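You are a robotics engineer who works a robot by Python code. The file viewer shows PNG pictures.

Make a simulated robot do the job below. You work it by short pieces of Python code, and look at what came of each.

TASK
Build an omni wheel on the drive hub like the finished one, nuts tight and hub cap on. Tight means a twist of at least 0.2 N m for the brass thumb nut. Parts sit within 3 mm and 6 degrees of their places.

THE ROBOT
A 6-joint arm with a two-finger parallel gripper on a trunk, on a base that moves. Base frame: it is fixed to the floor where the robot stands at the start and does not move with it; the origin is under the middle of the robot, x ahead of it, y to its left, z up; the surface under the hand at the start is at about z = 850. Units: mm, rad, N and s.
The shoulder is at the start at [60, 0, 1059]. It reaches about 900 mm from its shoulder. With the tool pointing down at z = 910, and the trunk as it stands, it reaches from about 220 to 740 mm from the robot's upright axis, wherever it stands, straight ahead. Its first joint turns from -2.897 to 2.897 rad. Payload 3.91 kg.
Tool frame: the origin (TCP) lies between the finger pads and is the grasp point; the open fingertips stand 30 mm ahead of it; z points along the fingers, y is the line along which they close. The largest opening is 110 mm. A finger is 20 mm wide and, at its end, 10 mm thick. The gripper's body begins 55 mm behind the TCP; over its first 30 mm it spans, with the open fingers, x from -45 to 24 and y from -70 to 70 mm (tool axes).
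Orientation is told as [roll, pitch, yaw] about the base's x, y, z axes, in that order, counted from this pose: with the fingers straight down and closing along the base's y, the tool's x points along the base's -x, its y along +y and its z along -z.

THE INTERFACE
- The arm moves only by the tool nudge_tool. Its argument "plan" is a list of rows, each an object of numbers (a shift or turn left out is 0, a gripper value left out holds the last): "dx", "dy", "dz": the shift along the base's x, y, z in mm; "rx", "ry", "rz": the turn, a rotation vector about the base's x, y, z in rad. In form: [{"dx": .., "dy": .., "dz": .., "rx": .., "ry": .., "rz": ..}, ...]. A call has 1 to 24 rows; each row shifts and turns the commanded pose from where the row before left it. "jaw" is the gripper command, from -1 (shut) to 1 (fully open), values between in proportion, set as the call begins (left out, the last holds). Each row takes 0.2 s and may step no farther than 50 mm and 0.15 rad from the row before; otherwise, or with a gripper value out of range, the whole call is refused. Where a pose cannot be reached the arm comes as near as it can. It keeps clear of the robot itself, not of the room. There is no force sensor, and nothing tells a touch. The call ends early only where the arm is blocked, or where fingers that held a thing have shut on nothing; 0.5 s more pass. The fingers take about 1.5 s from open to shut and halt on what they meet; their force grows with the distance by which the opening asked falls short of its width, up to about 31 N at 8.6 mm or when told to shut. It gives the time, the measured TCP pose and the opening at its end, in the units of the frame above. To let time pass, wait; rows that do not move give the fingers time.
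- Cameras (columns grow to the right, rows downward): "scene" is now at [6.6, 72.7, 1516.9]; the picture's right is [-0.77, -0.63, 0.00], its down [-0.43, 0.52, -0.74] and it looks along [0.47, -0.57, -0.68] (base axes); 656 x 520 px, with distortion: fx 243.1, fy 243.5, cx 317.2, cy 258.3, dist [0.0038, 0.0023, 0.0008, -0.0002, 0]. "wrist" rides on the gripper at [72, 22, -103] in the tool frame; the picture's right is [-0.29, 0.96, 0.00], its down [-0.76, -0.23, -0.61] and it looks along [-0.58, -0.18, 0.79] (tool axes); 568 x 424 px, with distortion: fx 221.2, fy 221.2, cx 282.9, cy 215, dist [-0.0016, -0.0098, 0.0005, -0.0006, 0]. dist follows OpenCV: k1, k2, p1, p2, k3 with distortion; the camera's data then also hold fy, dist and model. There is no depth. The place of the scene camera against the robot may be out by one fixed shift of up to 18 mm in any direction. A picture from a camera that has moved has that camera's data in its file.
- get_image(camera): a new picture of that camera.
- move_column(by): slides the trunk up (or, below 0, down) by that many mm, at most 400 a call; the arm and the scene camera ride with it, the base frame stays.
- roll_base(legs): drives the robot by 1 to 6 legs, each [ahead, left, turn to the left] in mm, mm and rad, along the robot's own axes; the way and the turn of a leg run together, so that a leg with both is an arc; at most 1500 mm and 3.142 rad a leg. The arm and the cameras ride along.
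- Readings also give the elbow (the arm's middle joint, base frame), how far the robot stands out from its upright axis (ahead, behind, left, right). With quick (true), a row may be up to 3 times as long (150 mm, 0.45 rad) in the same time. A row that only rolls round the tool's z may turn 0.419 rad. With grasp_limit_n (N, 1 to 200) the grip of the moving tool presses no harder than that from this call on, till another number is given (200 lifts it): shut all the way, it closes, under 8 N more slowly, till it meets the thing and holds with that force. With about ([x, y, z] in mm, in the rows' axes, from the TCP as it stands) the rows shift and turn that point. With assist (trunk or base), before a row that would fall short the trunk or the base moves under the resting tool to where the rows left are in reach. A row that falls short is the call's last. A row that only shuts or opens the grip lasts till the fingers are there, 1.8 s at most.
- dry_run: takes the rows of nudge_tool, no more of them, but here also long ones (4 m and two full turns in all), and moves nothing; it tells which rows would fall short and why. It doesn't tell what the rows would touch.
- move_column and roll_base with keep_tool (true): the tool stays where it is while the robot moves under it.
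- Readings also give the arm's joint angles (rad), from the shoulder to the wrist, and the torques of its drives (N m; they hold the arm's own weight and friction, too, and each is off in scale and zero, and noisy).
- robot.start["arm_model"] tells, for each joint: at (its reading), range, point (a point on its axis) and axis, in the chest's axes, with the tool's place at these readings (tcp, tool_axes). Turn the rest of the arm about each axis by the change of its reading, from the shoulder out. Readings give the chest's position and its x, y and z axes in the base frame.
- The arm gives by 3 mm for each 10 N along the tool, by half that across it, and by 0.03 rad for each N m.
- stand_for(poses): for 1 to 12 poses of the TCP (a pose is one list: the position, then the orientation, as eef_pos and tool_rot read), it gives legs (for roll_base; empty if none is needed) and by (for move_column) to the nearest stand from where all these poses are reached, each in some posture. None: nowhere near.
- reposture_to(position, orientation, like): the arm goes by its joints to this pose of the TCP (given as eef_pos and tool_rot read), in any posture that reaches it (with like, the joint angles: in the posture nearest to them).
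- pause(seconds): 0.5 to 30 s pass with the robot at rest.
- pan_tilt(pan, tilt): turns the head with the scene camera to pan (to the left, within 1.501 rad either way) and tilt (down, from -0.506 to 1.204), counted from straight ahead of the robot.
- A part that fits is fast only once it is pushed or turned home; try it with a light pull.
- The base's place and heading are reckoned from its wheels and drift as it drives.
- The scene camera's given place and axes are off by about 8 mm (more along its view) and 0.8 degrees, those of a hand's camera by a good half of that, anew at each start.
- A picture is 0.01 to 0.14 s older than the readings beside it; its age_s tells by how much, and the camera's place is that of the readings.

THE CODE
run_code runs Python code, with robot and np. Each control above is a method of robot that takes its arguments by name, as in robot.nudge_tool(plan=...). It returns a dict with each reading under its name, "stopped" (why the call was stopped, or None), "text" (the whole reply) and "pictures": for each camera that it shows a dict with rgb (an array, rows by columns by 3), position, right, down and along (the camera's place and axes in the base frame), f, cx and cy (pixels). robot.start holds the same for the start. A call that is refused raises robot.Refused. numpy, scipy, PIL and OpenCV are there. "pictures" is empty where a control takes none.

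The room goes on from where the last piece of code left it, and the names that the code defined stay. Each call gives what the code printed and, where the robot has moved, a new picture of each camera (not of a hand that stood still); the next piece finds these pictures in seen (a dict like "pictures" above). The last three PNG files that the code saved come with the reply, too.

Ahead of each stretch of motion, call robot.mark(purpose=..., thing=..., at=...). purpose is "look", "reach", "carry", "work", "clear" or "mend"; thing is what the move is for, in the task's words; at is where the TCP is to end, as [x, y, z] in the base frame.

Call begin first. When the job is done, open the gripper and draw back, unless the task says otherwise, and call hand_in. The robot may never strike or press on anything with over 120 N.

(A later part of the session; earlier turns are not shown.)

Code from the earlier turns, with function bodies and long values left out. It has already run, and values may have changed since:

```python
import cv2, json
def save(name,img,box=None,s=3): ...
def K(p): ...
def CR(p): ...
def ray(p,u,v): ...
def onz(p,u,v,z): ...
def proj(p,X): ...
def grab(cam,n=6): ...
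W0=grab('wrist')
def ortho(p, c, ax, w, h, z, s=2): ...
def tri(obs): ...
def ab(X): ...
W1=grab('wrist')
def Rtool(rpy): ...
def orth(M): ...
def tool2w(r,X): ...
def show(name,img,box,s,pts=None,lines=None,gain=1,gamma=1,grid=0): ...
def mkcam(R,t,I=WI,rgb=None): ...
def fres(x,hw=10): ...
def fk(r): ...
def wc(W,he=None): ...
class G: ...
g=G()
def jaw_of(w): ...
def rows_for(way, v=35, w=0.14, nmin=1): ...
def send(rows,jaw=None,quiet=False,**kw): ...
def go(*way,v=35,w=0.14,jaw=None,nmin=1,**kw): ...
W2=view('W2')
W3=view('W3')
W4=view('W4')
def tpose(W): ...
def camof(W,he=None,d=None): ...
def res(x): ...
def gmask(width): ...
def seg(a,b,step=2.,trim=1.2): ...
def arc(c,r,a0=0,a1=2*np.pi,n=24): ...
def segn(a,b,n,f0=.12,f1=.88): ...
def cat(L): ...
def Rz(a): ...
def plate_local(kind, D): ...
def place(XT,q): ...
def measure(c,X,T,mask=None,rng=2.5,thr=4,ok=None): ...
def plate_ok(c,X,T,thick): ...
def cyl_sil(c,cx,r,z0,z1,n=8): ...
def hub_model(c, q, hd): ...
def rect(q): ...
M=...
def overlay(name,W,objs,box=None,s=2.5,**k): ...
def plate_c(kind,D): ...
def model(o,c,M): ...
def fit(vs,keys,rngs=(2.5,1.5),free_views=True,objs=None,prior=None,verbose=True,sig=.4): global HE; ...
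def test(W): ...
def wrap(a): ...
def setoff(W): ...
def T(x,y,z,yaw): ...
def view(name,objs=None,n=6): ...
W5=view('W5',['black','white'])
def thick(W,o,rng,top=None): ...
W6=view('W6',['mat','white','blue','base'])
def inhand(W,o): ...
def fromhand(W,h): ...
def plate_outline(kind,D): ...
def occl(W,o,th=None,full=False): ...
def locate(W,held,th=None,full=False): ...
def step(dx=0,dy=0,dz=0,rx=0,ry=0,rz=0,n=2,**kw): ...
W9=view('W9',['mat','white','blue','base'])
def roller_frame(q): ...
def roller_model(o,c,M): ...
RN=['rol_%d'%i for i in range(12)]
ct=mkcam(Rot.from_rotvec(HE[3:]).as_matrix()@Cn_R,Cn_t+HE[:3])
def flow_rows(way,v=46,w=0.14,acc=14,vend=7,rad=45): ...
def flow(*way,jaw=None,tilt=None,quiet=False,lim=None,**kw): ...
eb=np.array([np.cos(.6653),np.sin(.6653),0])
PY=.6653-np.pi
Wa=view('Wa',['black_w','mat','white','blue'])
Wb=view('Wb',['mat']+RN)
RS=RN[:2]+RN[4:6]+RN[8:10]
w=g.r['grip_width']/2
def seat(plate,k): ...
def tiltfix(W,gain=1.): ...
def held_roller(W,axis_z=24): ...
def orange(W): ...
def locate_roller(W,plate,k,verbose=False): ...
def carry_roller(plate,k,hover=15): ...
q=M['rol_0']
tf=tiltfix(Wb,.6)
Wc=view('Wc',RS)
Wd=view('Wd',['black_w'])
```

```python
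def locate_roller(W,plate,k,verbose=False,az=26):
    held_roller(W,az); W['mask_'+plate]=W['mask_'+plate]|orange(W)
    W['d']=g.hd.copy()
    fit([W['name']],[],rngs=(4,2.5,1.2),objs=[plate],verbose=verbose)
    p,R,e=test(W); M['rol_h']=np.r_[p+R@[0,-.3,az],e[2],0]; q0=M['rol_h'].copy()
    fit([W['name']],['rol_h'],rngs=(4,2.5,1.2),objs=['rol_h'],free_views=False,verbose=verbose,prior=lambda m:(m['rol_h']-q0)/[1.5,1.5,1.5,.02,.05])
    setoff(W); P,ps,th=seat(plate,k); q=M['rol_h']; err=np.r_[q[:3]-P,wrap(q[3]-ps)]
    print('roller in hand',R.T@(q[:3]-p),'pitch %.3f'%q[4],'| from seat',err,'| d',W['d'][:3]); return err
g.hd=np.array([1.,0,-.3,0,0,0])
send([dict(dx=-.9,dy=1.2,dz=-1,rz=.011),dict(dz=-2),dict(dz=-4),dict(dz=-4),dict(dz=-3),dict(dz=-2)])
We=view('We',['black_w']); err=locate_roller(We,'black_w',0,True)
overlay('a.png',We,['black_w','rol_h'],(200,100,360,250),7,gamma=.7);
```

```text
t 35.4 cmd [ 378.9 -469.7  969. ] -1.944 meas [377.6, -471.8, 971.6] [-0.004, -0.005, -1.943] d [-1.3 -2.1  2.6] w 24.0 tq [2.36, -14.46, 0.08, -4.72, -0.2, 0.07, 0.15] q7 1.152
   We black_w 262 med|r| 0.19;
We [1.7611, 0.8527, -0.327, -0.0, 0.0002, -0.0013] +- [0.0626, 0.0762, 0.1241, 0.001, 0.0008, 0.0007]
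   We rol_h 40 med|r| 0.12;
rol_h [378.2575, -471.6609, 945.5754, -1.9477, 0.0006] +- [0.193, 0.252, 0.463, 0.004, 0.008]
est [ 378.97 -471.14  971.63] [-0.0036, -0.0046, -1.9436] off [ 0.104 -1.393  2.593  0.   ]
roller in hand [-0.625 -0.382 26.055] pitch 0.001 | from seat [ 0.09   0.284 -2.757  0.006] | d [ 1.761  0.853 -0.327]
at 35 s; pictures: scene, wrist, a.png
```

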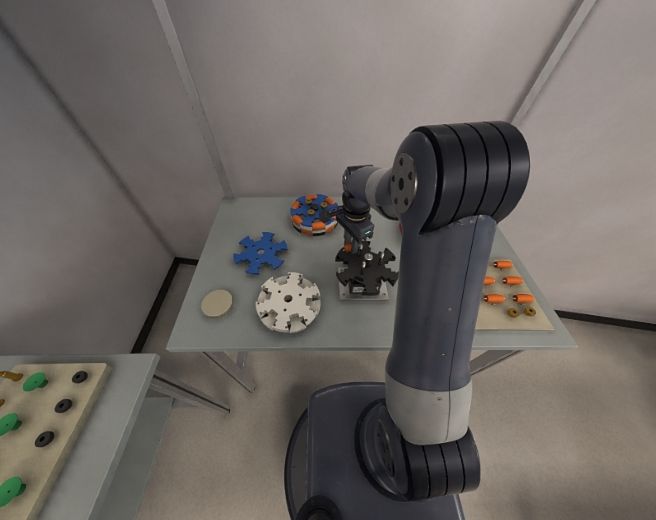

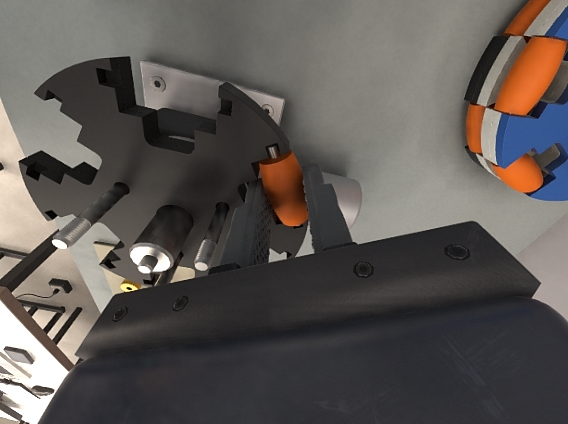

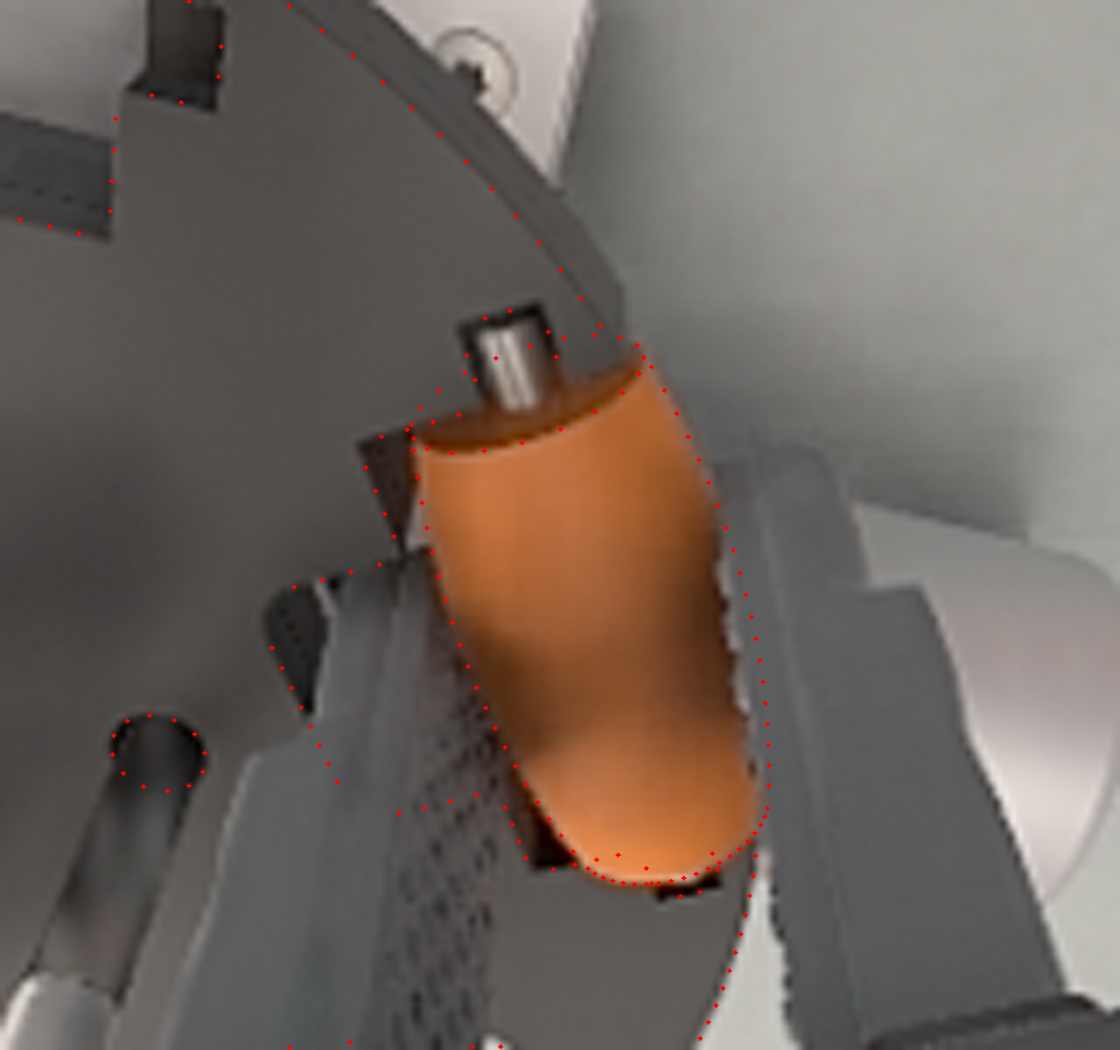

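```python
left=RN[1:]
def fetch(name,release=True):
    q=M[name]; p=g.p+g.off[:3]; y0=g.yaw
    if release:
        robot.mark(purpose='clear',thing='roller',at=[float(p[0]),float(p[1]),float(p[2]+40)])
        send([{}],jaw=jaw_of(34))
    robot.mark(purpose='reach',thing='roller',at=[float(q[0]),float(q[1]),890.])
    d=p[:2]-q[:2]; c=M['hub'][:2]-q[:2]; t=np.clip(c@d/(d@d),0,1); near=np.linalg.norm(c-t*d)
    zc=max(1045,p[2]+42) if near<76 else p[2]+42
    u=d/np.linalg.norm(d); s_in=c@u-np.sqrt(max(135**2-(c@c-(c@u)**2),0)); f=float(np.clip((s_in-15)/np.linalg.norm(d),0.05,.8)); m=q[:2]+f*d
    a0=T(p[0],p[1],p[2]+22,y0); a=T(p[0],p[1],zc,y0); g.off=g.poff.copy()
    flow(a0,a,T(m[0],m[1],zc,y0+(PY-y0)*.4),T(q[0],q[1],945,PY),T(q[0],q[1],906,PY),tilt=g.ptilt-g.tilt,jaw=jaw_of(34)); g.tilt=g.ptilt.copy()
    grip_roller(name)
def grip_roller(name):
    q=M[name]; near=[k for k in left if abs((M[k][:3]-q[:3])@eb)<100]
    W=view('P'+name,near,n=4); W['d']=g.pd.copy(); fit([W['name']],[],rngs=(4,2.5,1.2),verbose=False); g.pd=np.r_[W['d'][:3],0,0,0]; setoff(W); g.poff=g.off.copy()
    c=camof(W); X,Tn=model(name,c,M); idx,e,n=measure(c,X,Tn,W['mask'],2); rr=np.median(np.abs(((proj(c,X[idx])-e)*n).sum(1))); print('roller fit',len(idx),round(rr,2),'d',W['d'][:3]); assert rr<.6 and len(idx)>30
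    flow(T(q[0],q[1],899,PY),T(q[0],q[1],890,PY),v=8)
    send([{}],jaw=-1); assert 21<g.r['grip_width']<31; left.remove(name)
def hover_look(plate,k,tag):
    W=view('H'+tag,[plate],n=4); err=locate_roller(W,plate,k); g.hoff=.5*(g.hoff+g.off); return W,err
def insert_roller(plate,k,err,tag):
    assert np.hypot(err[0],err[1])<4 and abs(err[3])<.04 and abs(M['rol_h'][4])<.06
    dz=-(err[2]+3.6); rows=[dict(dx=float(-err[0]),dy=float(-err[1]),dz=float(min(0,11.5-err[2])*.7),rz=float(-err[3]))]; dz-=rows[0]['dz']
    rows+=[dict(dz=float(dz*a)) for a in (.17,.27,.27,.18,.11)]
    send(rows); W=view('I'+tag,[plate],n=4); e=locate_roller(W,plate,k); return W,e
def carry_roller(plate,k,hover=14):
    P,ps,th=seat(plate,k); p=g.p+g.off[:3]; zt=P[2]+hover+26
    robot.mark(purpose='carry',thing='roller',at=[float(P[0]),float(P[1]),float(P[2]+23)])
    d=P[:2]-p[:2]; c=M['hub'][:2]-p[:2]; t=np.clip(c@d/(d@d),0,1); near=np.linalg.norm(c-t*d)
    zc=max(1052,zt+22) if near<76 else zt+25
    u=d/np.linalg.norm(d); s_in=c@u-np.sqrt(max(135**2-(c@c-(c@u)**2),0)); f=float(np.clip((s_in-15)/np.linalg.norm(d),0.05,.8)); m=p[:2]+f*d; y0=g.yaw
    a=T(p[0],p[1],p[2]+55,y0); g.off=g.hoff.copy()
    flow(a,T(m[0],m[1],zc,y0+(ps-y0)*.6),T(P[0],P[1],zc,ps),T(P[0],P[1],zt,ps),tilt=g.htilt-g.tilt); g.tilt=g.htilt.copy()
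g.pd=np.array([1.1,-1.3,-1.1,0,0,0]); g.hoff=np.array([0,-1.5,2,0.]); g.htilt=g.htilt+[.003,.004]; g.ptilt=g.ptilt+[.004,.002]
fetch('rol_4'); carry_roller('black_w',1); W,err=hover_look('black_w',1,'b1')
overlay('a.png',W,['black_w','rol_h'],gamma=.7);
```

```text
t 36.0 cmd [ 378.9 -469.7  969. ] -1.944 meas [378.2, -471.4, 970.9] [-0.004, -0.004, -1.943] d [-0.7 -1.7  1.9] w 33.9 tq [1.4, -16.45, -0.3, -5.72, -0.11, 0.05, 0.3] q7 1.152
t 39.5 cmd [ 139.4 -564.7  905.8] -2.48 meas [136.1, -567.9, 908.5] [-0.014, -0.003, -2.478] d [-3.3 -3.2  2.7] w 34.0 tq [1.41, -15.39, 0.12, -5.19, -0.04, -0.03, 0.29] q7 1.127
est [ 137.77 -567.48  906.88] [-0.0134, -0.0017, -2.4764] off [-1.676 -2.73   1.124  0.004]
roller fit 80 0.08 d [ 1.351 -0.252 -1.744]
t 40.4 cmd [ 140.  -564.5  888.9] -2.48 meas [138.6, -565.4, 891.3] [-0.014, -0.003, -2.478] d [-1.4 -0.9  2.4] w 34.0 tq [1.84, -16.7, 0.1, -4.54, -0.03, -0.02, 0.18] q7 1.131
t 41.0 cmd [ 140.  -564.5  888.9] -2.48 meas [138.4, -565.1, 891.0] [-0.014, -0.003, -2.478] d [-1.6 -0.6  2.1] w 23.9 tq [1.47, -16.32, -0.45, -4.14, -0.02, 0.03, 0.24] q7 1.131
t 45.5 cmd [ 367.  -391.2  986.3] -0.907 meas [364.7, -393.0, 989.4] [-0.015, -0.007, -0.906] d [-2.3 -1.8  3.1] w 23.9 tq [1.47, -13.56, -0.25, -5.56, -0.07, 0.04, 0.32] q7 0.241
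est [ 365.58 -392.89  987.28] [-0.0141, -0.0064, -0.9085] off [-1.396 -1.663  0.944 -0.002]
roller in hand [-0.359 -0.456 25.332] pitch 0.004 | from seat [-1.717 -1.073 13.624 -0.003] | d [ 0.654 -0.105 -0.913]
at 46 s; pictures: scene, wrist, a.png
```

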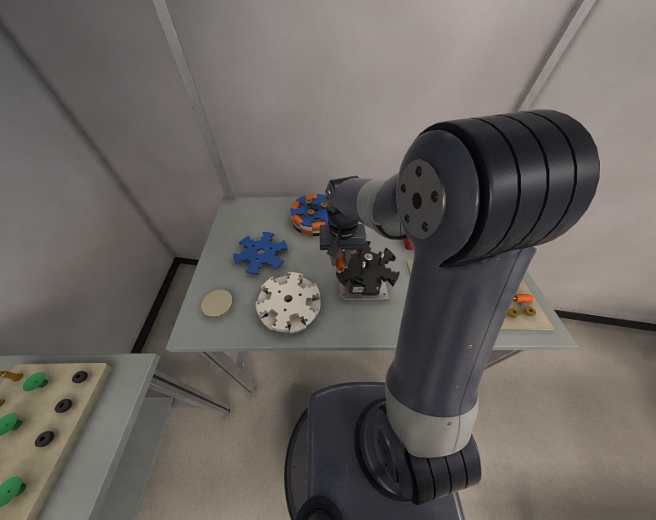

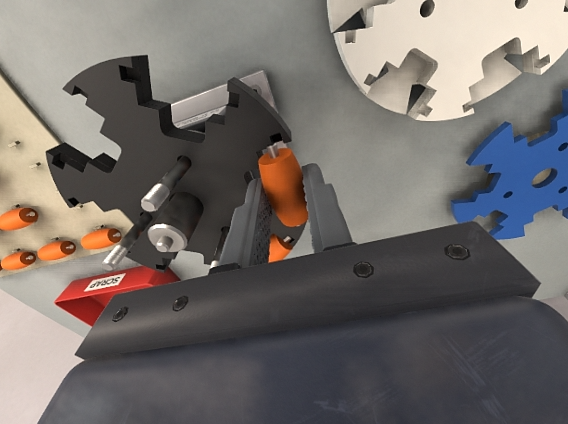

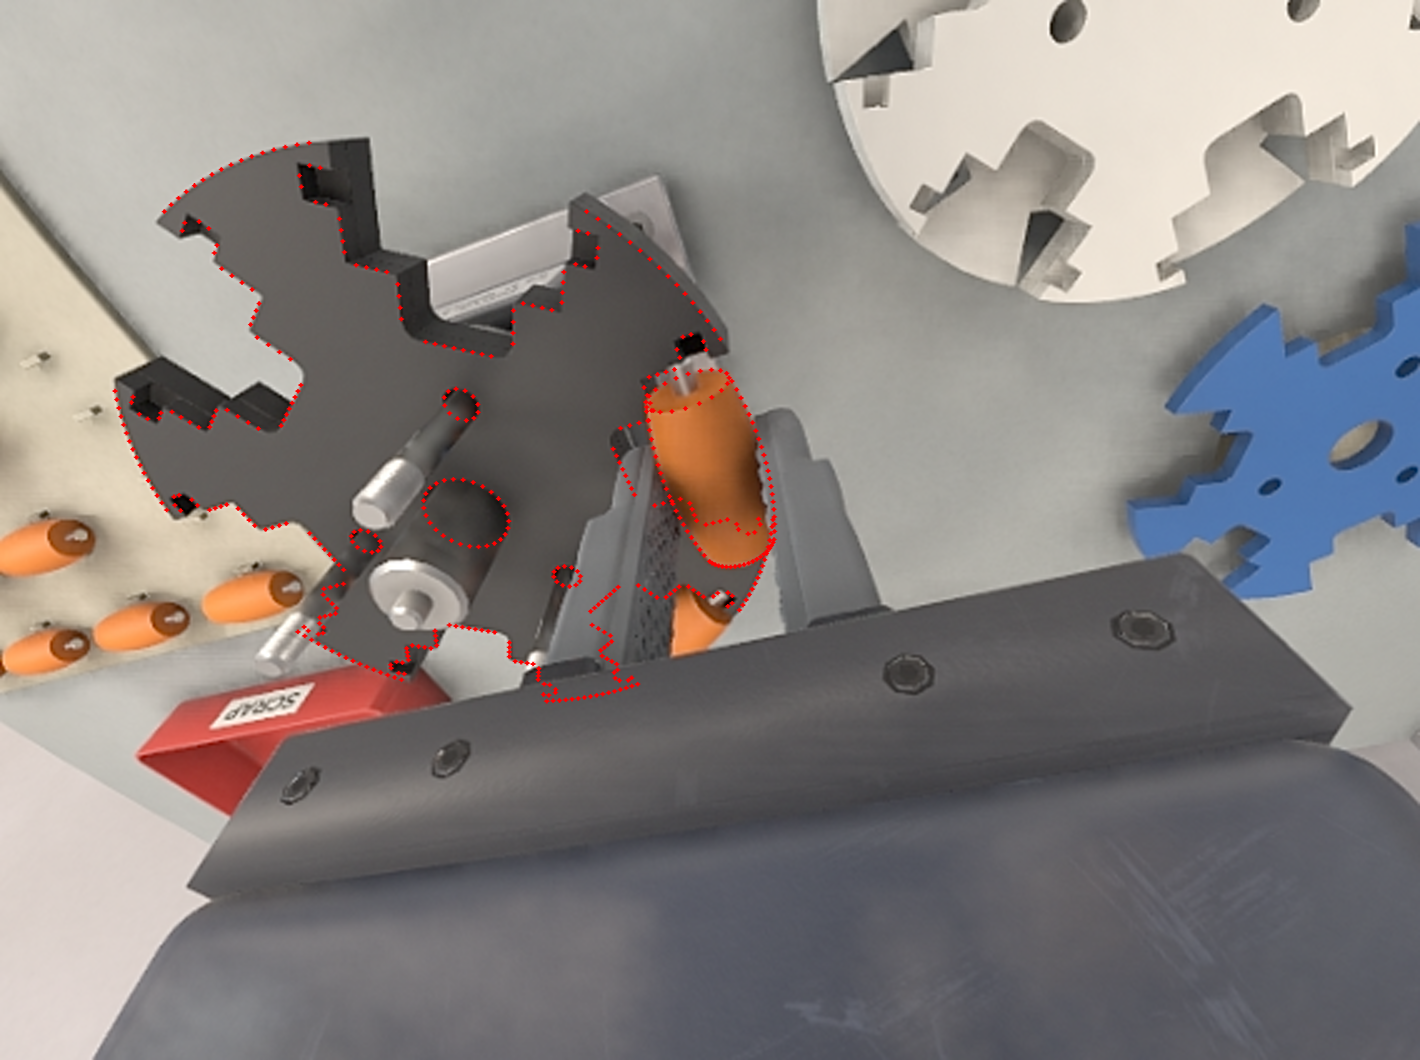

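```python
W,e=insert_roller('black_w',1,err,'b1')
overlay('a.png',W,['black_w','rol_h'],(200,100,360,280),6,gamma=.7);
```

```text
t 47.2 cmd [ 368.7 -390.2  969.1] -0.903 meas [367.7, -393.0, 971.5] [-0.013, -0.006, -0.9] d [-1.  -2.8  2.4] w 23.9 tq [1.93, -13.29, -0.02, -4.87, -0.21, 0.09, 0.21] q7 0.239
est [ 367.5  -392.26  971.22] [-0.0154, -0.0061, -0.9012] off [-1.198 -2.105  2.113  0.002]
roller in hand [-0.451 -0.48  25.486] pitch 0.009 | from seat [ 0.212 -0.549 -2.583  0.005] | d [-0.157  0.291  0.267]
at 47 s; pictures: scene, wrist, a.png
```

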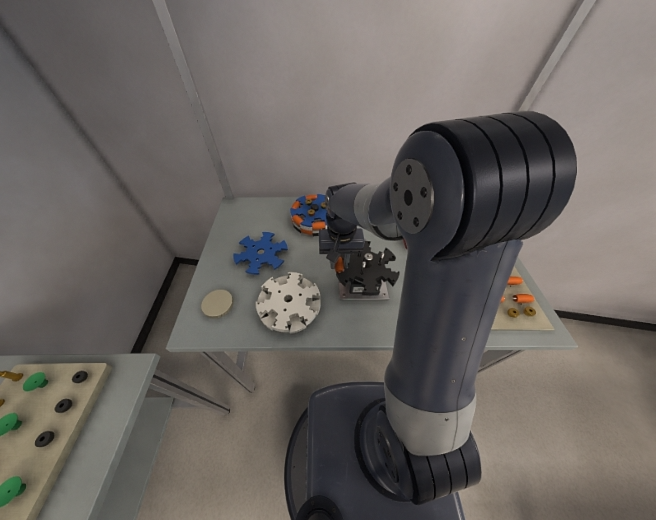

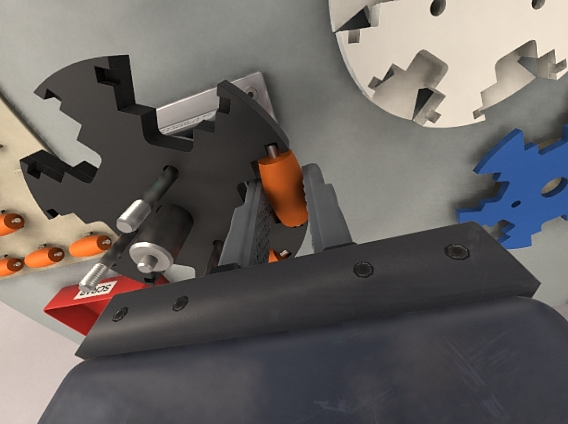

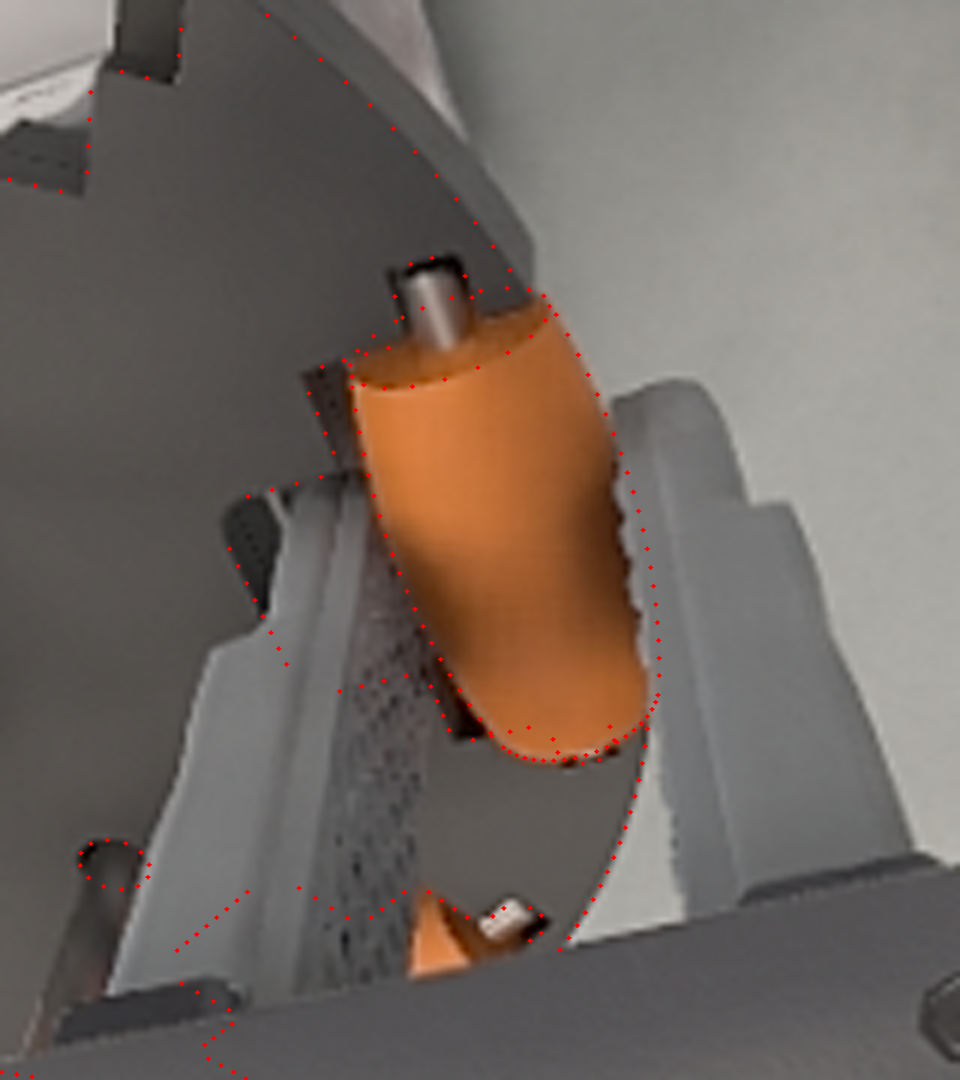

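```python
def flow(*way,jaw=None,tilt=None,quiet=False,lim=None,**kw):
    rows,Q=flow_rows(way,**kw)
    if g.pend is not None and len(rows)>4:
        n=len(rows)-3
        for i in range(2,len(rows)-1):
            t=Rz((Q[i,3]+Q[i+1,3])/2-Q[0,3])@np.r_[g.pend,0]/n; rows[i]['rx']=float(t[0]); rows[i]['ry']=float(t[1])
        g.pend=None
    return send(rows,jaw,quiet,**({} if lim is None else dict(grasp_limit_n=lim)))
g.pend=np.array([.010,.008])
def cycle(name,plate,k,tag):
    fetch(name); carry_roller(plate,k); W,err=hover_look(plate,k,tag); W,e=insert_roller(plate,k,err,tag)
    overlay(tag+'.png',W,['rol_h'],(0,30,380,320),3,gamma=.7); assert e[2]<-1.5 and abs(M['rol_h'][4])<.04
cycle('rol_8','black_w',2,'b2')
```

```text
t 47.9 cmd [ 368.7 -390.2  969.1] -0.903 meas [367.7, -393.3, 971.3] [-0.015, -0.006, -0.9] d [-1.  -3.1  2.2] w 34.0 tq [1.33, -13.28, 0.04, -5.67, -0.1, 0.06, 0.28] q7 0.239
t 52.4 cmd [ 178.3 -613.3  904.9] -2.48 meas [176.7, -614.3, 907.8] [-0.011, 0.005, -2.477] d [-1.6 -1.   2.9] w 34.0 tq [1.41, -18.73, 0.08, -5.03, 0.0, -0.06, 0.29] q7 1.175
est [ 177.5  -616.35  906.58] [-0.0092, 0.006, -2.4767] off [-0.821 -3.023  1.709  0.004]
roller fit 80 0.08 d [ 1.148 -1.406 -1.001]
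t 53.5 cmd [ 177.5 -613.   888.3] -2.48 meas [176.1, -614.2, 891.1] [-0.011, 0.005, -2.477] d [-1.4 -1.2  2.8] w 34.0 tq [1.46, -18.83, -0.13, -5.04, 0.02, 0.08, 0.27] q7 1.175
t 54.0 cmd [ 177.5 -613.   888.3] -2.48 meas [179.6, -616.2, 890.2] [-0.004, 0.004, -2.476] d [ 2.1 -3.2  1.9] w 24.0 tq [3.3, -18.15, 0.0, -1.87, -0.51, 1.51, 0.22] q7 1.173
t 57.6 cmd [ 293.5 -361.2  986.9] -3.0 meas [292.1, -364.0, 989.6] [-0.015, 0.004, -2.997] d [-1.4 -2.8  2.7] w 23.8 tq [1.74, -9.35, -0.15, -5.52, 0.06, -0.02, 0.25] q7 2.231
est [ 292.83 -364.21  989.31] [-0.0136, 0.0035, -2.9968] off [-0.649 -2.975  2.445  0.004]
roller in hand [-0.774 -0.446 24.49 ] pitch 0.004 | from seat [-0.745 -0.722 16.489  0.005] | d [ 1.588 -1.279  0.289]
t 59.2 cmd [ 294.2 -360.5  966.8] -3.006 meas [293.1, -362.2, 968.6] [-0.014, 0.003, -3.008] d [-1.1 -1.7  1.8] w 23.8 tq [1.15, -10.86, -0.25, -4.49, -0.05, -0.14, 0.28] q7 2.241
est [ 293.97 -363.97  969.34] [-0.0149, 0.0016, -3.005] off [-0.254 -3.455  2.573  0.001]
roller in hand [-1.09  -0.521 24.848] pitch 0.016 | from seat [ 0.026 -0.412 -3.828 -0.   ] | d [ 1.72  -1.535  0.375]
at 59 s; pictures: scene, wrist, b2.png
```

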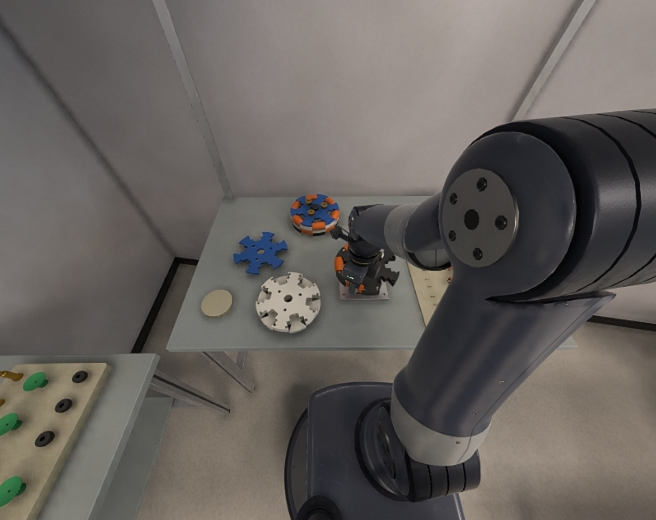

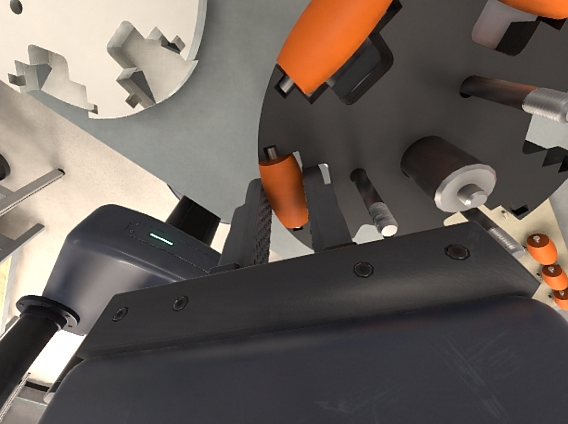

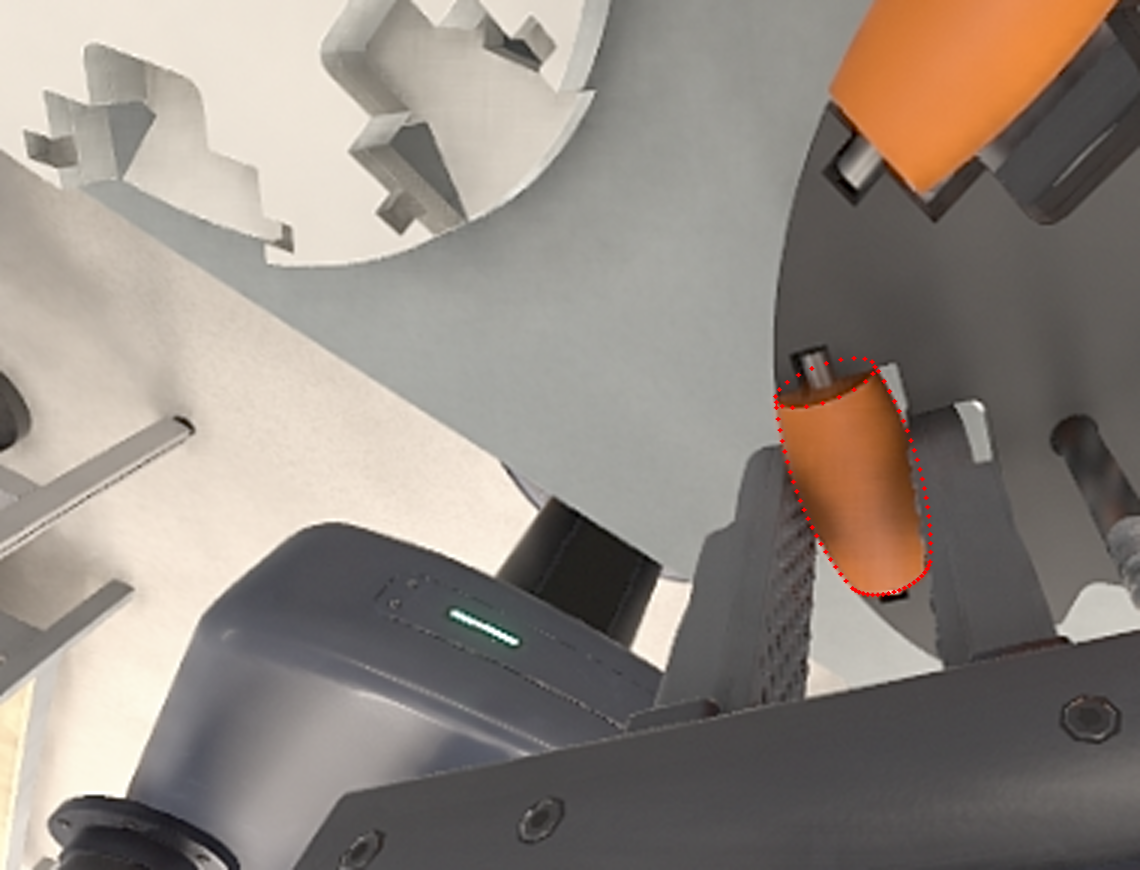

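```python
def grip_roller(name):
    q=M[name]; near=[k for k in left if abs((M[k][:3]-q[:3])@eb)<100]
    W=view('P'+name,near,n=4); W['d']=g.pd.copy(); fit([W['name']],[],rngs=(4,2.5,1.2),verbose=False); g.pd=np.r_[W['d'][:3],0,0,0]; setoff(W); g.poff=g.off.copy()
    c=camof(W); X,Tn=model(name,c,M); idx,e,n=measure(c,X,Tn,W['mask'],2); rr=np.median(np.abs(((proj(c,X[idx])-e)*n).sum(1))); print('roller fit',len(idx),round(rr,2),'d',W['d'][:3]); assert rr<.6 and len(idx)>30
    flow(T(q[0],q[1],899,PY),T(q[0],q[1],891,PY),v=8)
    send([{}],jaw=-1); assert 21<g.r['grip_width']<31; left.remove(name)
cycle('rol_1','black_w',3,'b3')
```

```text
t 59.9 cmd [ 294.2 -360.5  966.8] -3.006 meas [293.1, -361.8, 970.0] [-0.014, 0.003, -3.008] d [-1.1 -1.3  3.2] w 34.1 tq [1.37, -10.36, -0.17, -4.46, -0.04, -0.06, 0.25] q7 2.243
t 63.0 cmd [  34.  -568.   904.3] -2.48 meas [31.6, -571.3, 906.6] [-0.016, 0.002, -2.478] d [-2.4 -3.3  2.3] w 34.1 tq [1.23, -16.55, -0.12, -4.33, -0.08, -0.03, 0.26] q7 0.89
est [  32.18 -572.42  904.9 ] [-0.0167, 0.002, -2.4776] off [-1.793 -4.411  0.61   0.002]
roller fit 80 0.1 d [ 0.492 -1.012 -1.231]
t 64.3 cmd [  34.9 -566.6  890.4] -2.479 meas [31.1, -567.4, 893.1] [-0.016, 0.002, -2.48] d [-3.8 -0.8  2.7] w 34.1 tq [1.55, -16.25, -0.15, -4.23, 0.0, -0.02, 0.25] q7 0.894
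t 65.1 cmd [  34.9 -566.6  890.4] -2.479 meas [33.2, -570.2, 891.8] [-0.016, 0.002, -2.478] d [-1.7 -3.6  1.4] w 24.2 tq [1.67, -16.15, 0.05, -4.33, -0.02, 0.07, 0.21] q7 0.894
t 67.5 cmd [ 230.4 -409.8  986.4] -1.955 meas [229.4, -411.7, 987.7] [-0.011, 0.005, -1.96] d [-1.  -1.9  1.3] w 24.2 tq [1.26, -10.05, -0.38, -4.93, 0.02, -0.02, 0.24] q7 0.976
est [ 230.65 -411.37  987.8 ] [-0.0112, 0.0058, -1.9556] off [ 0.204 -1.53   1.423 -0.   ]
roller in hand [-0.561 -0.376 26.304] pitch -0.002 | from seat [ 0.104  0.621 13.163 -0.001] | d [ 1.312 -0.41   0.023]
t 69.1 cmd [ 230.3 -410.5  969.6] -1.954 meas [228.9, -412.4, 971.9] [-0.008, 0.005, -1.954] d [-1.4 -1.9  2.3] w 24.2 tq [1.59, -9.98, -0.04, -3.28, -0.27, 0.42, 0.14] q7 0.965
est [ 229.92 -412.3   971.53] [-0.0092, 0.0054, -1.9516] off [-0.425 -1.839  1.922  0.003]
roller in hand [-0.738 -0.411 26.56 ] pitch 0.003 | from seat [-0.684 -0.491 -3.359  0.005] | d [ 1.755 -0.384 -0.155]
at 69 s; pictures: scene, wrist, b3.png
```

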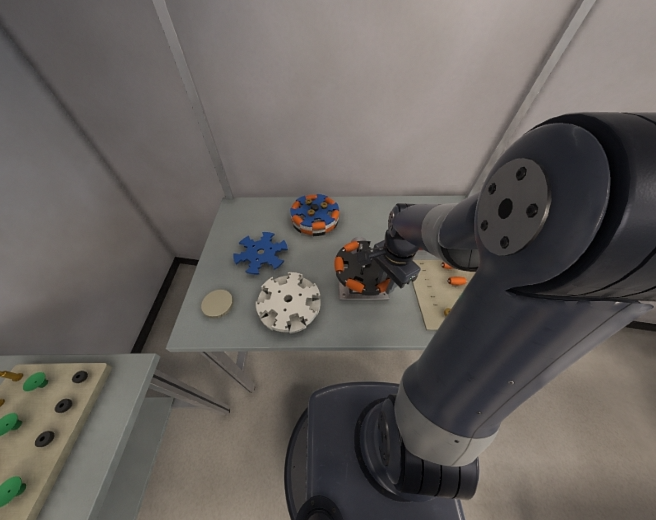

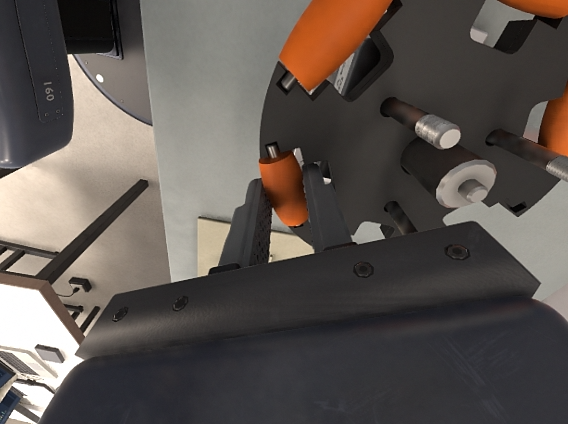

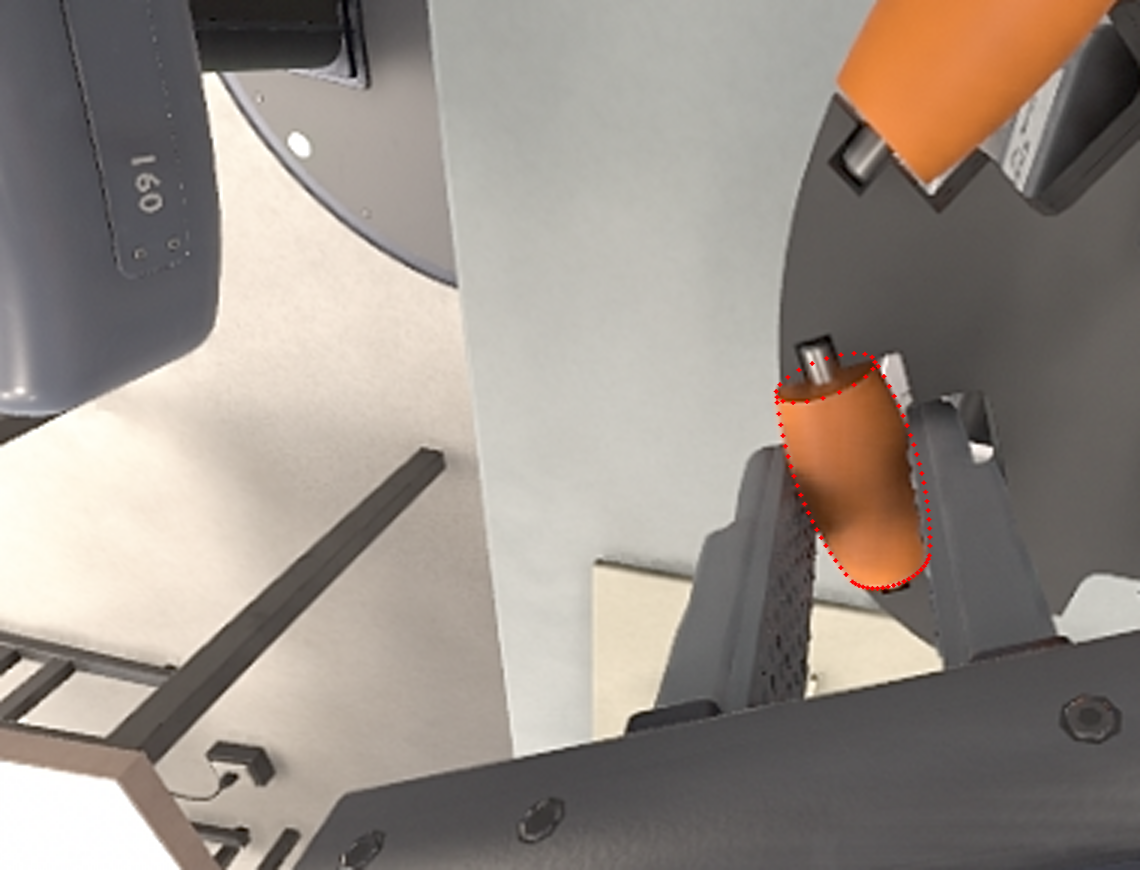

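```python
def flow(*way,jaw=None,tilt=None,quiet=False,lim=None,**kw):
    rows,Q=flow_rows(way,**kw)
    if g.pend is not None and len(rows)>4:
        n=len(rows)-3
        for i in range(2,len(rows)-1): rows[i]['rx']=float(g.pend[0]/n); rows[i]['ry']=float(g.pend[1]/n)
        g.pend=None
    return send(rows,jaw,quiet,**({} if lim is None else dict(grasp_limit_n=lim)))
g.pend=np.array([.010,-.004])
cycle('rol_5','black_w',5,'b5')
cycle('rol_9','black_w',4,'b4')
```

```text
t 69.6 cmd [ 230.3 -410.5  969.6] -1.954 meas [227.3, -409.8, 972.1] [-0.01, 0.005, -1.954] d [-3.   0.7  2.5] w 34.2 tq [1.45, -10.13, 0.0, -5.27, -0.03, 0.09, 0.16] q7 0.967
t 72.2 cmd [  73.2 -615.4  905.4] -2.479 meas [69.6, -617.9, 906.8] [-0.015, 0.018, -2.474] d [-3.6 -2.5  1.4] w 34.2 tq [1.39, -18.19, 0.02, -5.07, -0.1, -0.07, 0.3] q7 0.955
est [  71.37 -619.02  905.66] [-0.0145, 0.0178, -2.4752] off [-1.841 -3.625  0.27   0.003]
roller fit 80 0.11 d [ 1.977 -1.132 -1.098]
t 72.9 cmd [  73.3 -616.2  890.7] -2.48 meas [70.7, -618.7, 893.4] [-0.015, 0.018, -2.474] d [-2.6 -2.5  2.7] w 34.2 tq [1.78, -18.51, 0.17, -4.91, 0.01, -0.03, 0.19] q7 0.955
t 73.5 cmd [  73.3 -616.2  890.7] -2.48 meas [70.3, -618.4, 893.4] [-0.015, 0.018, -2.474] d [-3.  -2.2  2.7] w 24.0 tq [1.45, -17.99, -0.19, -5.01, 0.0, 0.04, 0.2] q7 0.955
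t 76.7 cmd [ 315.4 -519.3  986.6] -3.002 meas [313.3, -521.5, 989.1] [-0.018, 0.011, -2.995] d [-2.1 -2.2  2.5] w 24.0 tq [1.58, -16.8, -0.09, -5.96, 0.08, 0.05, 0.16] q7 2.014
est [ 314.99 -522.94  989.06] [-0.0174, 0.0119, -2.9962] off [-0.406 -3.603  2.417  0.006]
roller in hand [-0.463 -0.538 27.813] pitch 0.008 | from seat [-0.449 -0.706 12.923  0.006] | d [ 2.291 -1.177  0.028]
t 78.1 cmd [ 315.8 -518.6  970.1] -3.007 meas [312.0, -521.8, 973.2] [-0.019, 0.01, -3.005] d [-3.8 -3.2  3.1] w 24.0 tq [1.12, -15.52, 0.05, -5.29, 0.1, -0.16, 0.29] q7 2.023
est [ 315.24 -522.33  973.06] [-0.0172, 0.0114, -3.0049] off [-0.601 -3.701  2.939  0.002]
roller in hand [-0.452 -0.502 27.686] pitch 0.012 | from seat [-0.186 -0.142 -2.952 -0.003] | d [ 2.798 -1.441 -0.367]
t 78.8 cmd [ 315.8 -518.6  970.1] -3.007 meas [313.4, -521.2, 971.3] [-0.019, 0.01, -3.005] d [-2.4 -2.6  1.2] w 34.0 tq [0.99, -15.84, -0.26, -5.85, -0.04, 0.08, 0.22] q7 2.021
t 82.1 cmd [ 111.5 -665.   905.7] -2.48 meas [107.6, -666.9, 907.7] [-0.014, 0.015, -2.483] d [-3.9 -1.9  2. ] w 34.0 tq [1.09, -20.22, -0.33, -5.7, 0.02, -0.02, 0.28] q7 1.031
est [ 109.46 -668.65  905.99] [-0.0136, 0.0152, -2.4832] off [-2.077 -3.69   0.256 -0.004]
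roller fit 80 0.11 d [ 2.161 -1.506 -1.393]
t 82.9 cmd [ 111.8 -664.9  890.7] -2.473 meas [108.6, -665.8, 891.7] [-0.016, 0.015, -2.476] d [-3.2 -0.9  1. ] w 34.0 tq [1.61, -19.91, -0.42, -5.26, 0.05, 0.03, 0.23] q7 1.023
t 83.5 cmd [ 111.8 -664.9  890.7] -2.473 meas [110.2, -666.1, 893.8] [-0.018, 0.015, -2.476] d [-1.6 -1.2  3.1] w 23.8 tq [1.57, -19.68, 0.15, -5.37, 0.04, 0.0, 0.21] q7 1.025
t 87.7 cmd [ 241.3 -488.6  986.3] -0.91 meas [239.3, -491.0, 988.7] [-0.016, 0.016, -0.907] d [-2.  -2.4  2.4] w 23.8 tq [1.99, -13.09, -0.21, -5.99, 0.01, 0.03, 0.15] q7 -0.145
est [ 239.72 -490.89  988.45] [-0.0159, 0.0159, -0.9077] off [-1.562 -2.311  2.176  0.002]
roller in hand [-0.939 -0.332 26.832] pitch -0.005 | from seat [-1.522 -0.428 13.287 -0.002] | d [ 0.931 -0.026  0.016]
t 89.2 cmd [ 242.8 -488.1  969.4] -0.908 meas [240.0, -490.2, 973.3] [-0.016, 0.014, -0.907] d [-2.8 -2.1  3.9] w 23.8 tq [1.57, -12.36, -0.4, -4.3, -0.04, 0.07, 0.28] q7 -0.14
est [ 240.7  -490.02  972.06] [-0.0155, 0.0151, -0.9068] off [-2.105 -1.869  2.672  0.002]
roller in hand [-1.015 -0.305 26.835] pitch 0.003 | from seat [-0.454  0.388 -3.108  0.001] | d [ 0.663  0.044 -0.471]
at 89 s; pictures: scene, wrist, b5.png, b4.png
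```

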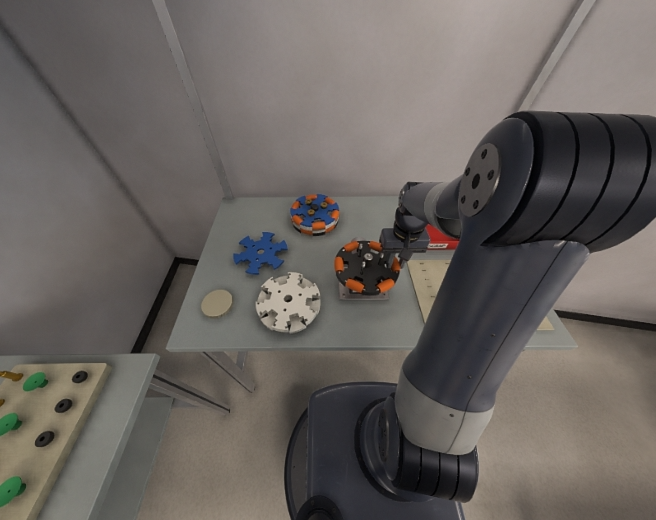

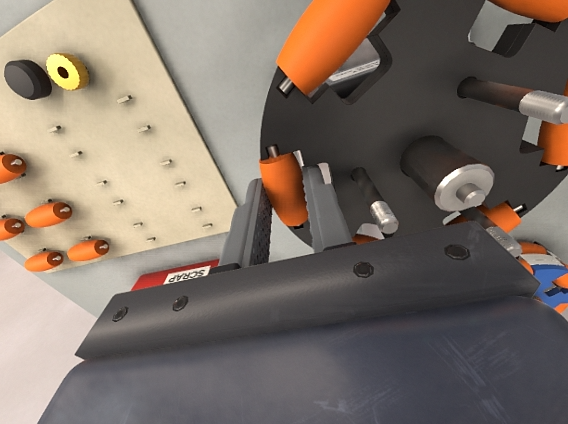

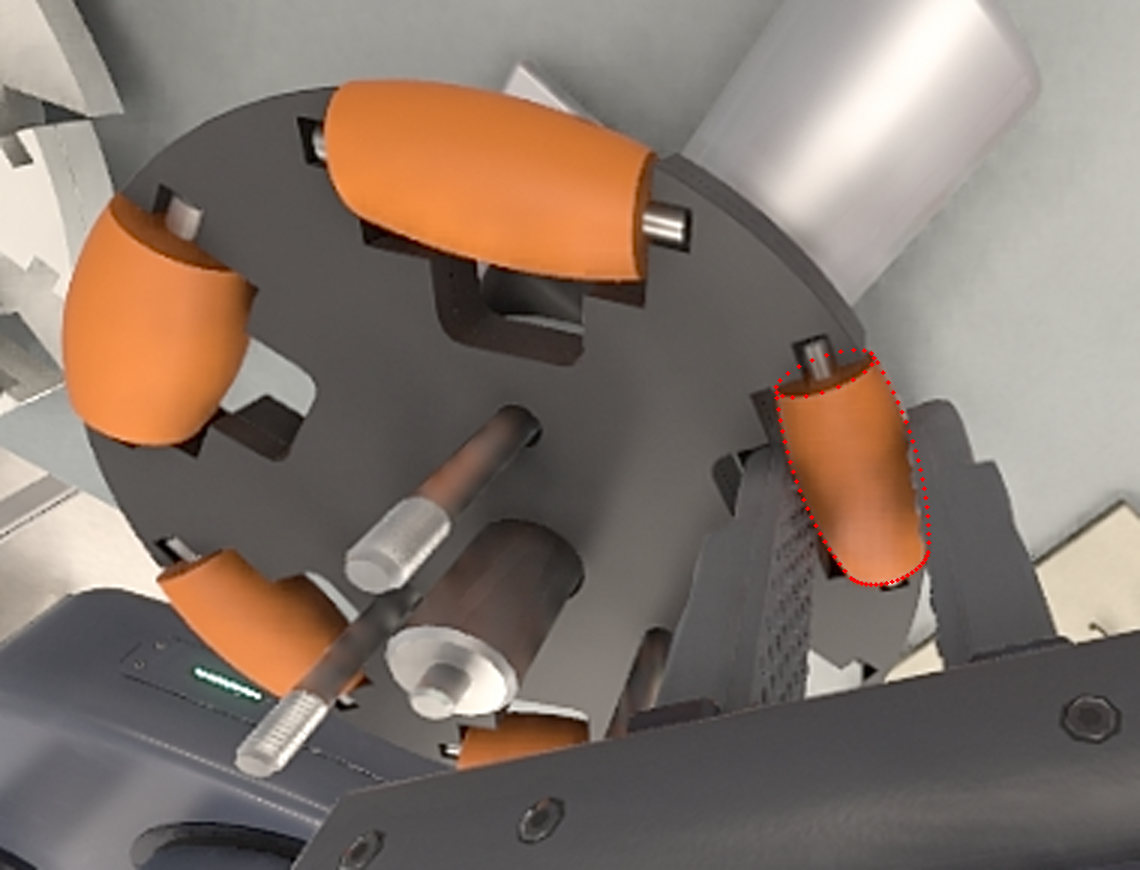

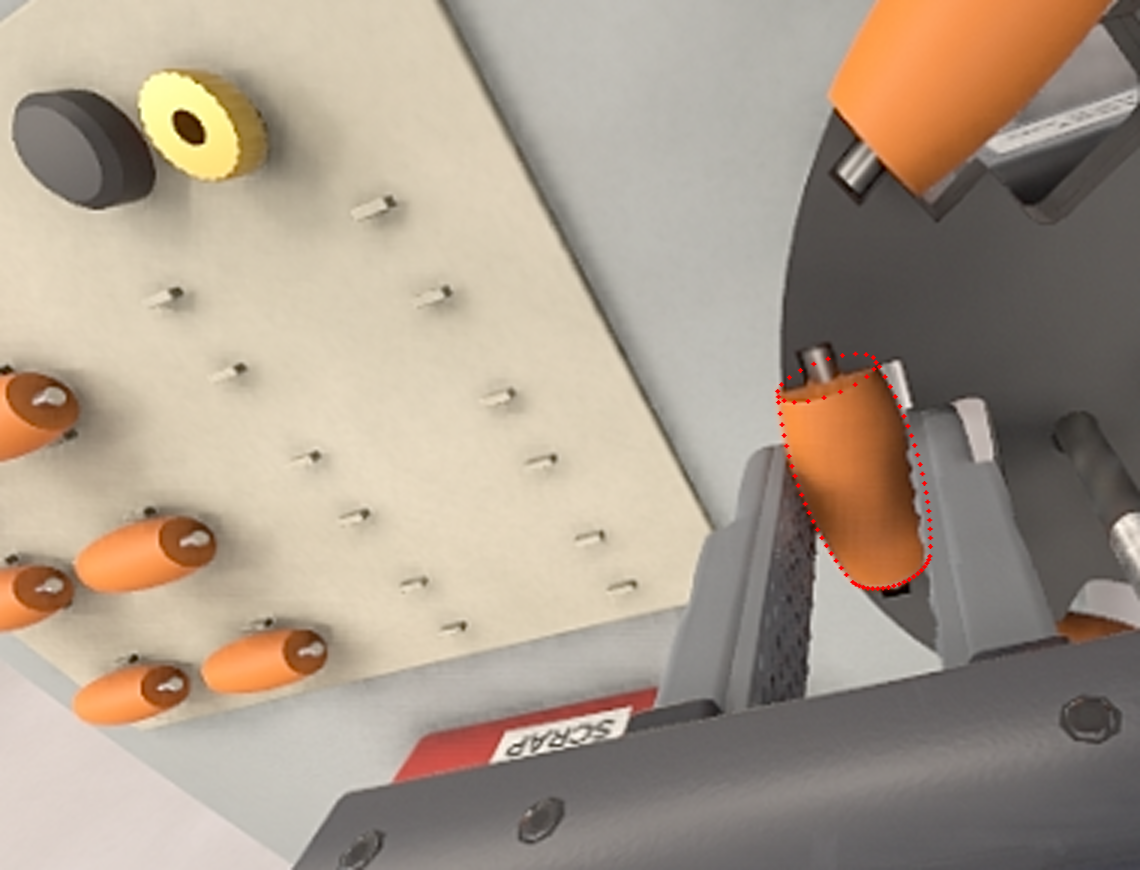

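```python
def flow(*way,jaw=None,tilt=None,quiet=False,lim=None,**kw):
    rows,Q=flow_rows(way,**kw)
    if g.pend is not None and len(rows)>4:
        n=len(rows)-3
        for i in range(2,len(rows)-1):
            t=Rz((Q[i,3]+Q[i+1,3])/2)@np.r_[g.pend,0]/n; rows[i]['rx']=float(t[0]); rows[i]['ry']=float(t[1])
        g.pend=None
    return send(rows,jaw,quiet,**({} if lim is None else dict(grasp_limit_n=lim)))
print(np.mean([l[2]['tool_rot'][:2] for l in g.log[-11:]],0))
def scan(W,X,Tn,rng):
    c=camof(W); out=[]
    for t in rng:
        idx,e,n=measure(c,X-[0,0,t],Tn,W['mask'],1,thr=6); r=((proj(c,X[idx]-[0,0,t])-e)*n).sum(1) if len(idx) else np.array([9.]); out.append(np.exp(-r*r/.1).sum())
    return np.array(out)
X,Tn=place(cat([arc((0,0,0),91.9,np.pi/6+k*np.pi/3-.22,np.pi/6+k*np.pi/3+.22,16) for k in range(6)]),M['white']); rng=np.arange(10,34,.5)
sc=sum(scan(W,X,Tn,rng) for W in (W1,W2,W3,W4,W5,W6,W9)); print(list(zip(rng.tolist(),sc.round().tolist())))
c0=camof(W0)
pts=[onz(c0,10+u/10,190+v/10,848.5+51+6) for u,v in [(235,290),(400,280),(660,360),(868,495),(985,640),(985,770),(865,825),(710,845),(500,785),(315,690),(170,540),(115,425)]]
pts=np.array(pts); cc=pts.mean(0); print(cc,np.linalg.norm(pts-cc,axis=1),np.degrees(np.arctan2(*(pts-cc)[:,1::-1].T)))
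Wt=dict(tp=(Rtool([0,0,-1.43]),np.array([304,-442,1045.])),rgb=np.full((424,568,3),200,np.uint8)); Wt['rgb'][gmask(102)]=80
M['white_h']=np.array([304,-442,1028,-.382]); Wt['rgb'][occl(Wt,'white_h',27,92)]=255
overlay('a.png',Wt,['mat','blue','base']+left+[pts]);
```

```text
[-0.016  0.015]
[(10.0, 26.0), (10.5, 34.0), (11.0, 40.0), (11.5, 40.0), (12.0, 45.0), (12.5, 46.0), (13.0, 53.0), (13.5, 56.0), (14.0, 47.0), (14.5, 45.0), (15.0, 51.0), (15.5, 65.0), (16.0, 93.0), (16.5, 161.0), (17.0, 245.0), (17.5, 184.0), (18.0, 111.0), (18.5, 76.0), (19.0, 54.0), (19.5, 50.0), (20.0, 59.0), (20.5, 60.0), (21.0, 57.0), (21.5, 52.0), (22.0, 50.0), (22.5, 49.0), (23.0, 47.0), (23.5, 48.0), (24.0, 47.0), (24.5, 45.0), (25.0, 39.0), (25.5, 36.0), (26.0, 35.0), (26.5, 39.0), (27.0, 49.0), (27.5, 80.0), (28.0, 80.0), (28.5, 57.0), (29.0, 47.0), (29.5, 39.0), (30.0, 36.0), (30.5, 42.0), (31.0, 47.0), (31.5, 43.0), (32.0, 38.0), (32.5, 34.0), (33.0, 30.0), (33.5, 29.0)]
[ 605.496 -572.435  905.5  ] [91.789 93.67  93.418 91.966 91.587 91.427 86.868 93.151 91.322 92.636 89.405 91.705] [ 176.304  152.443  122.274   93.352   63.978   31.216    0.982  -28.379  -58.319  -85.424 -117.482 -141.108]
at 89 s; pictures: a.png
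```

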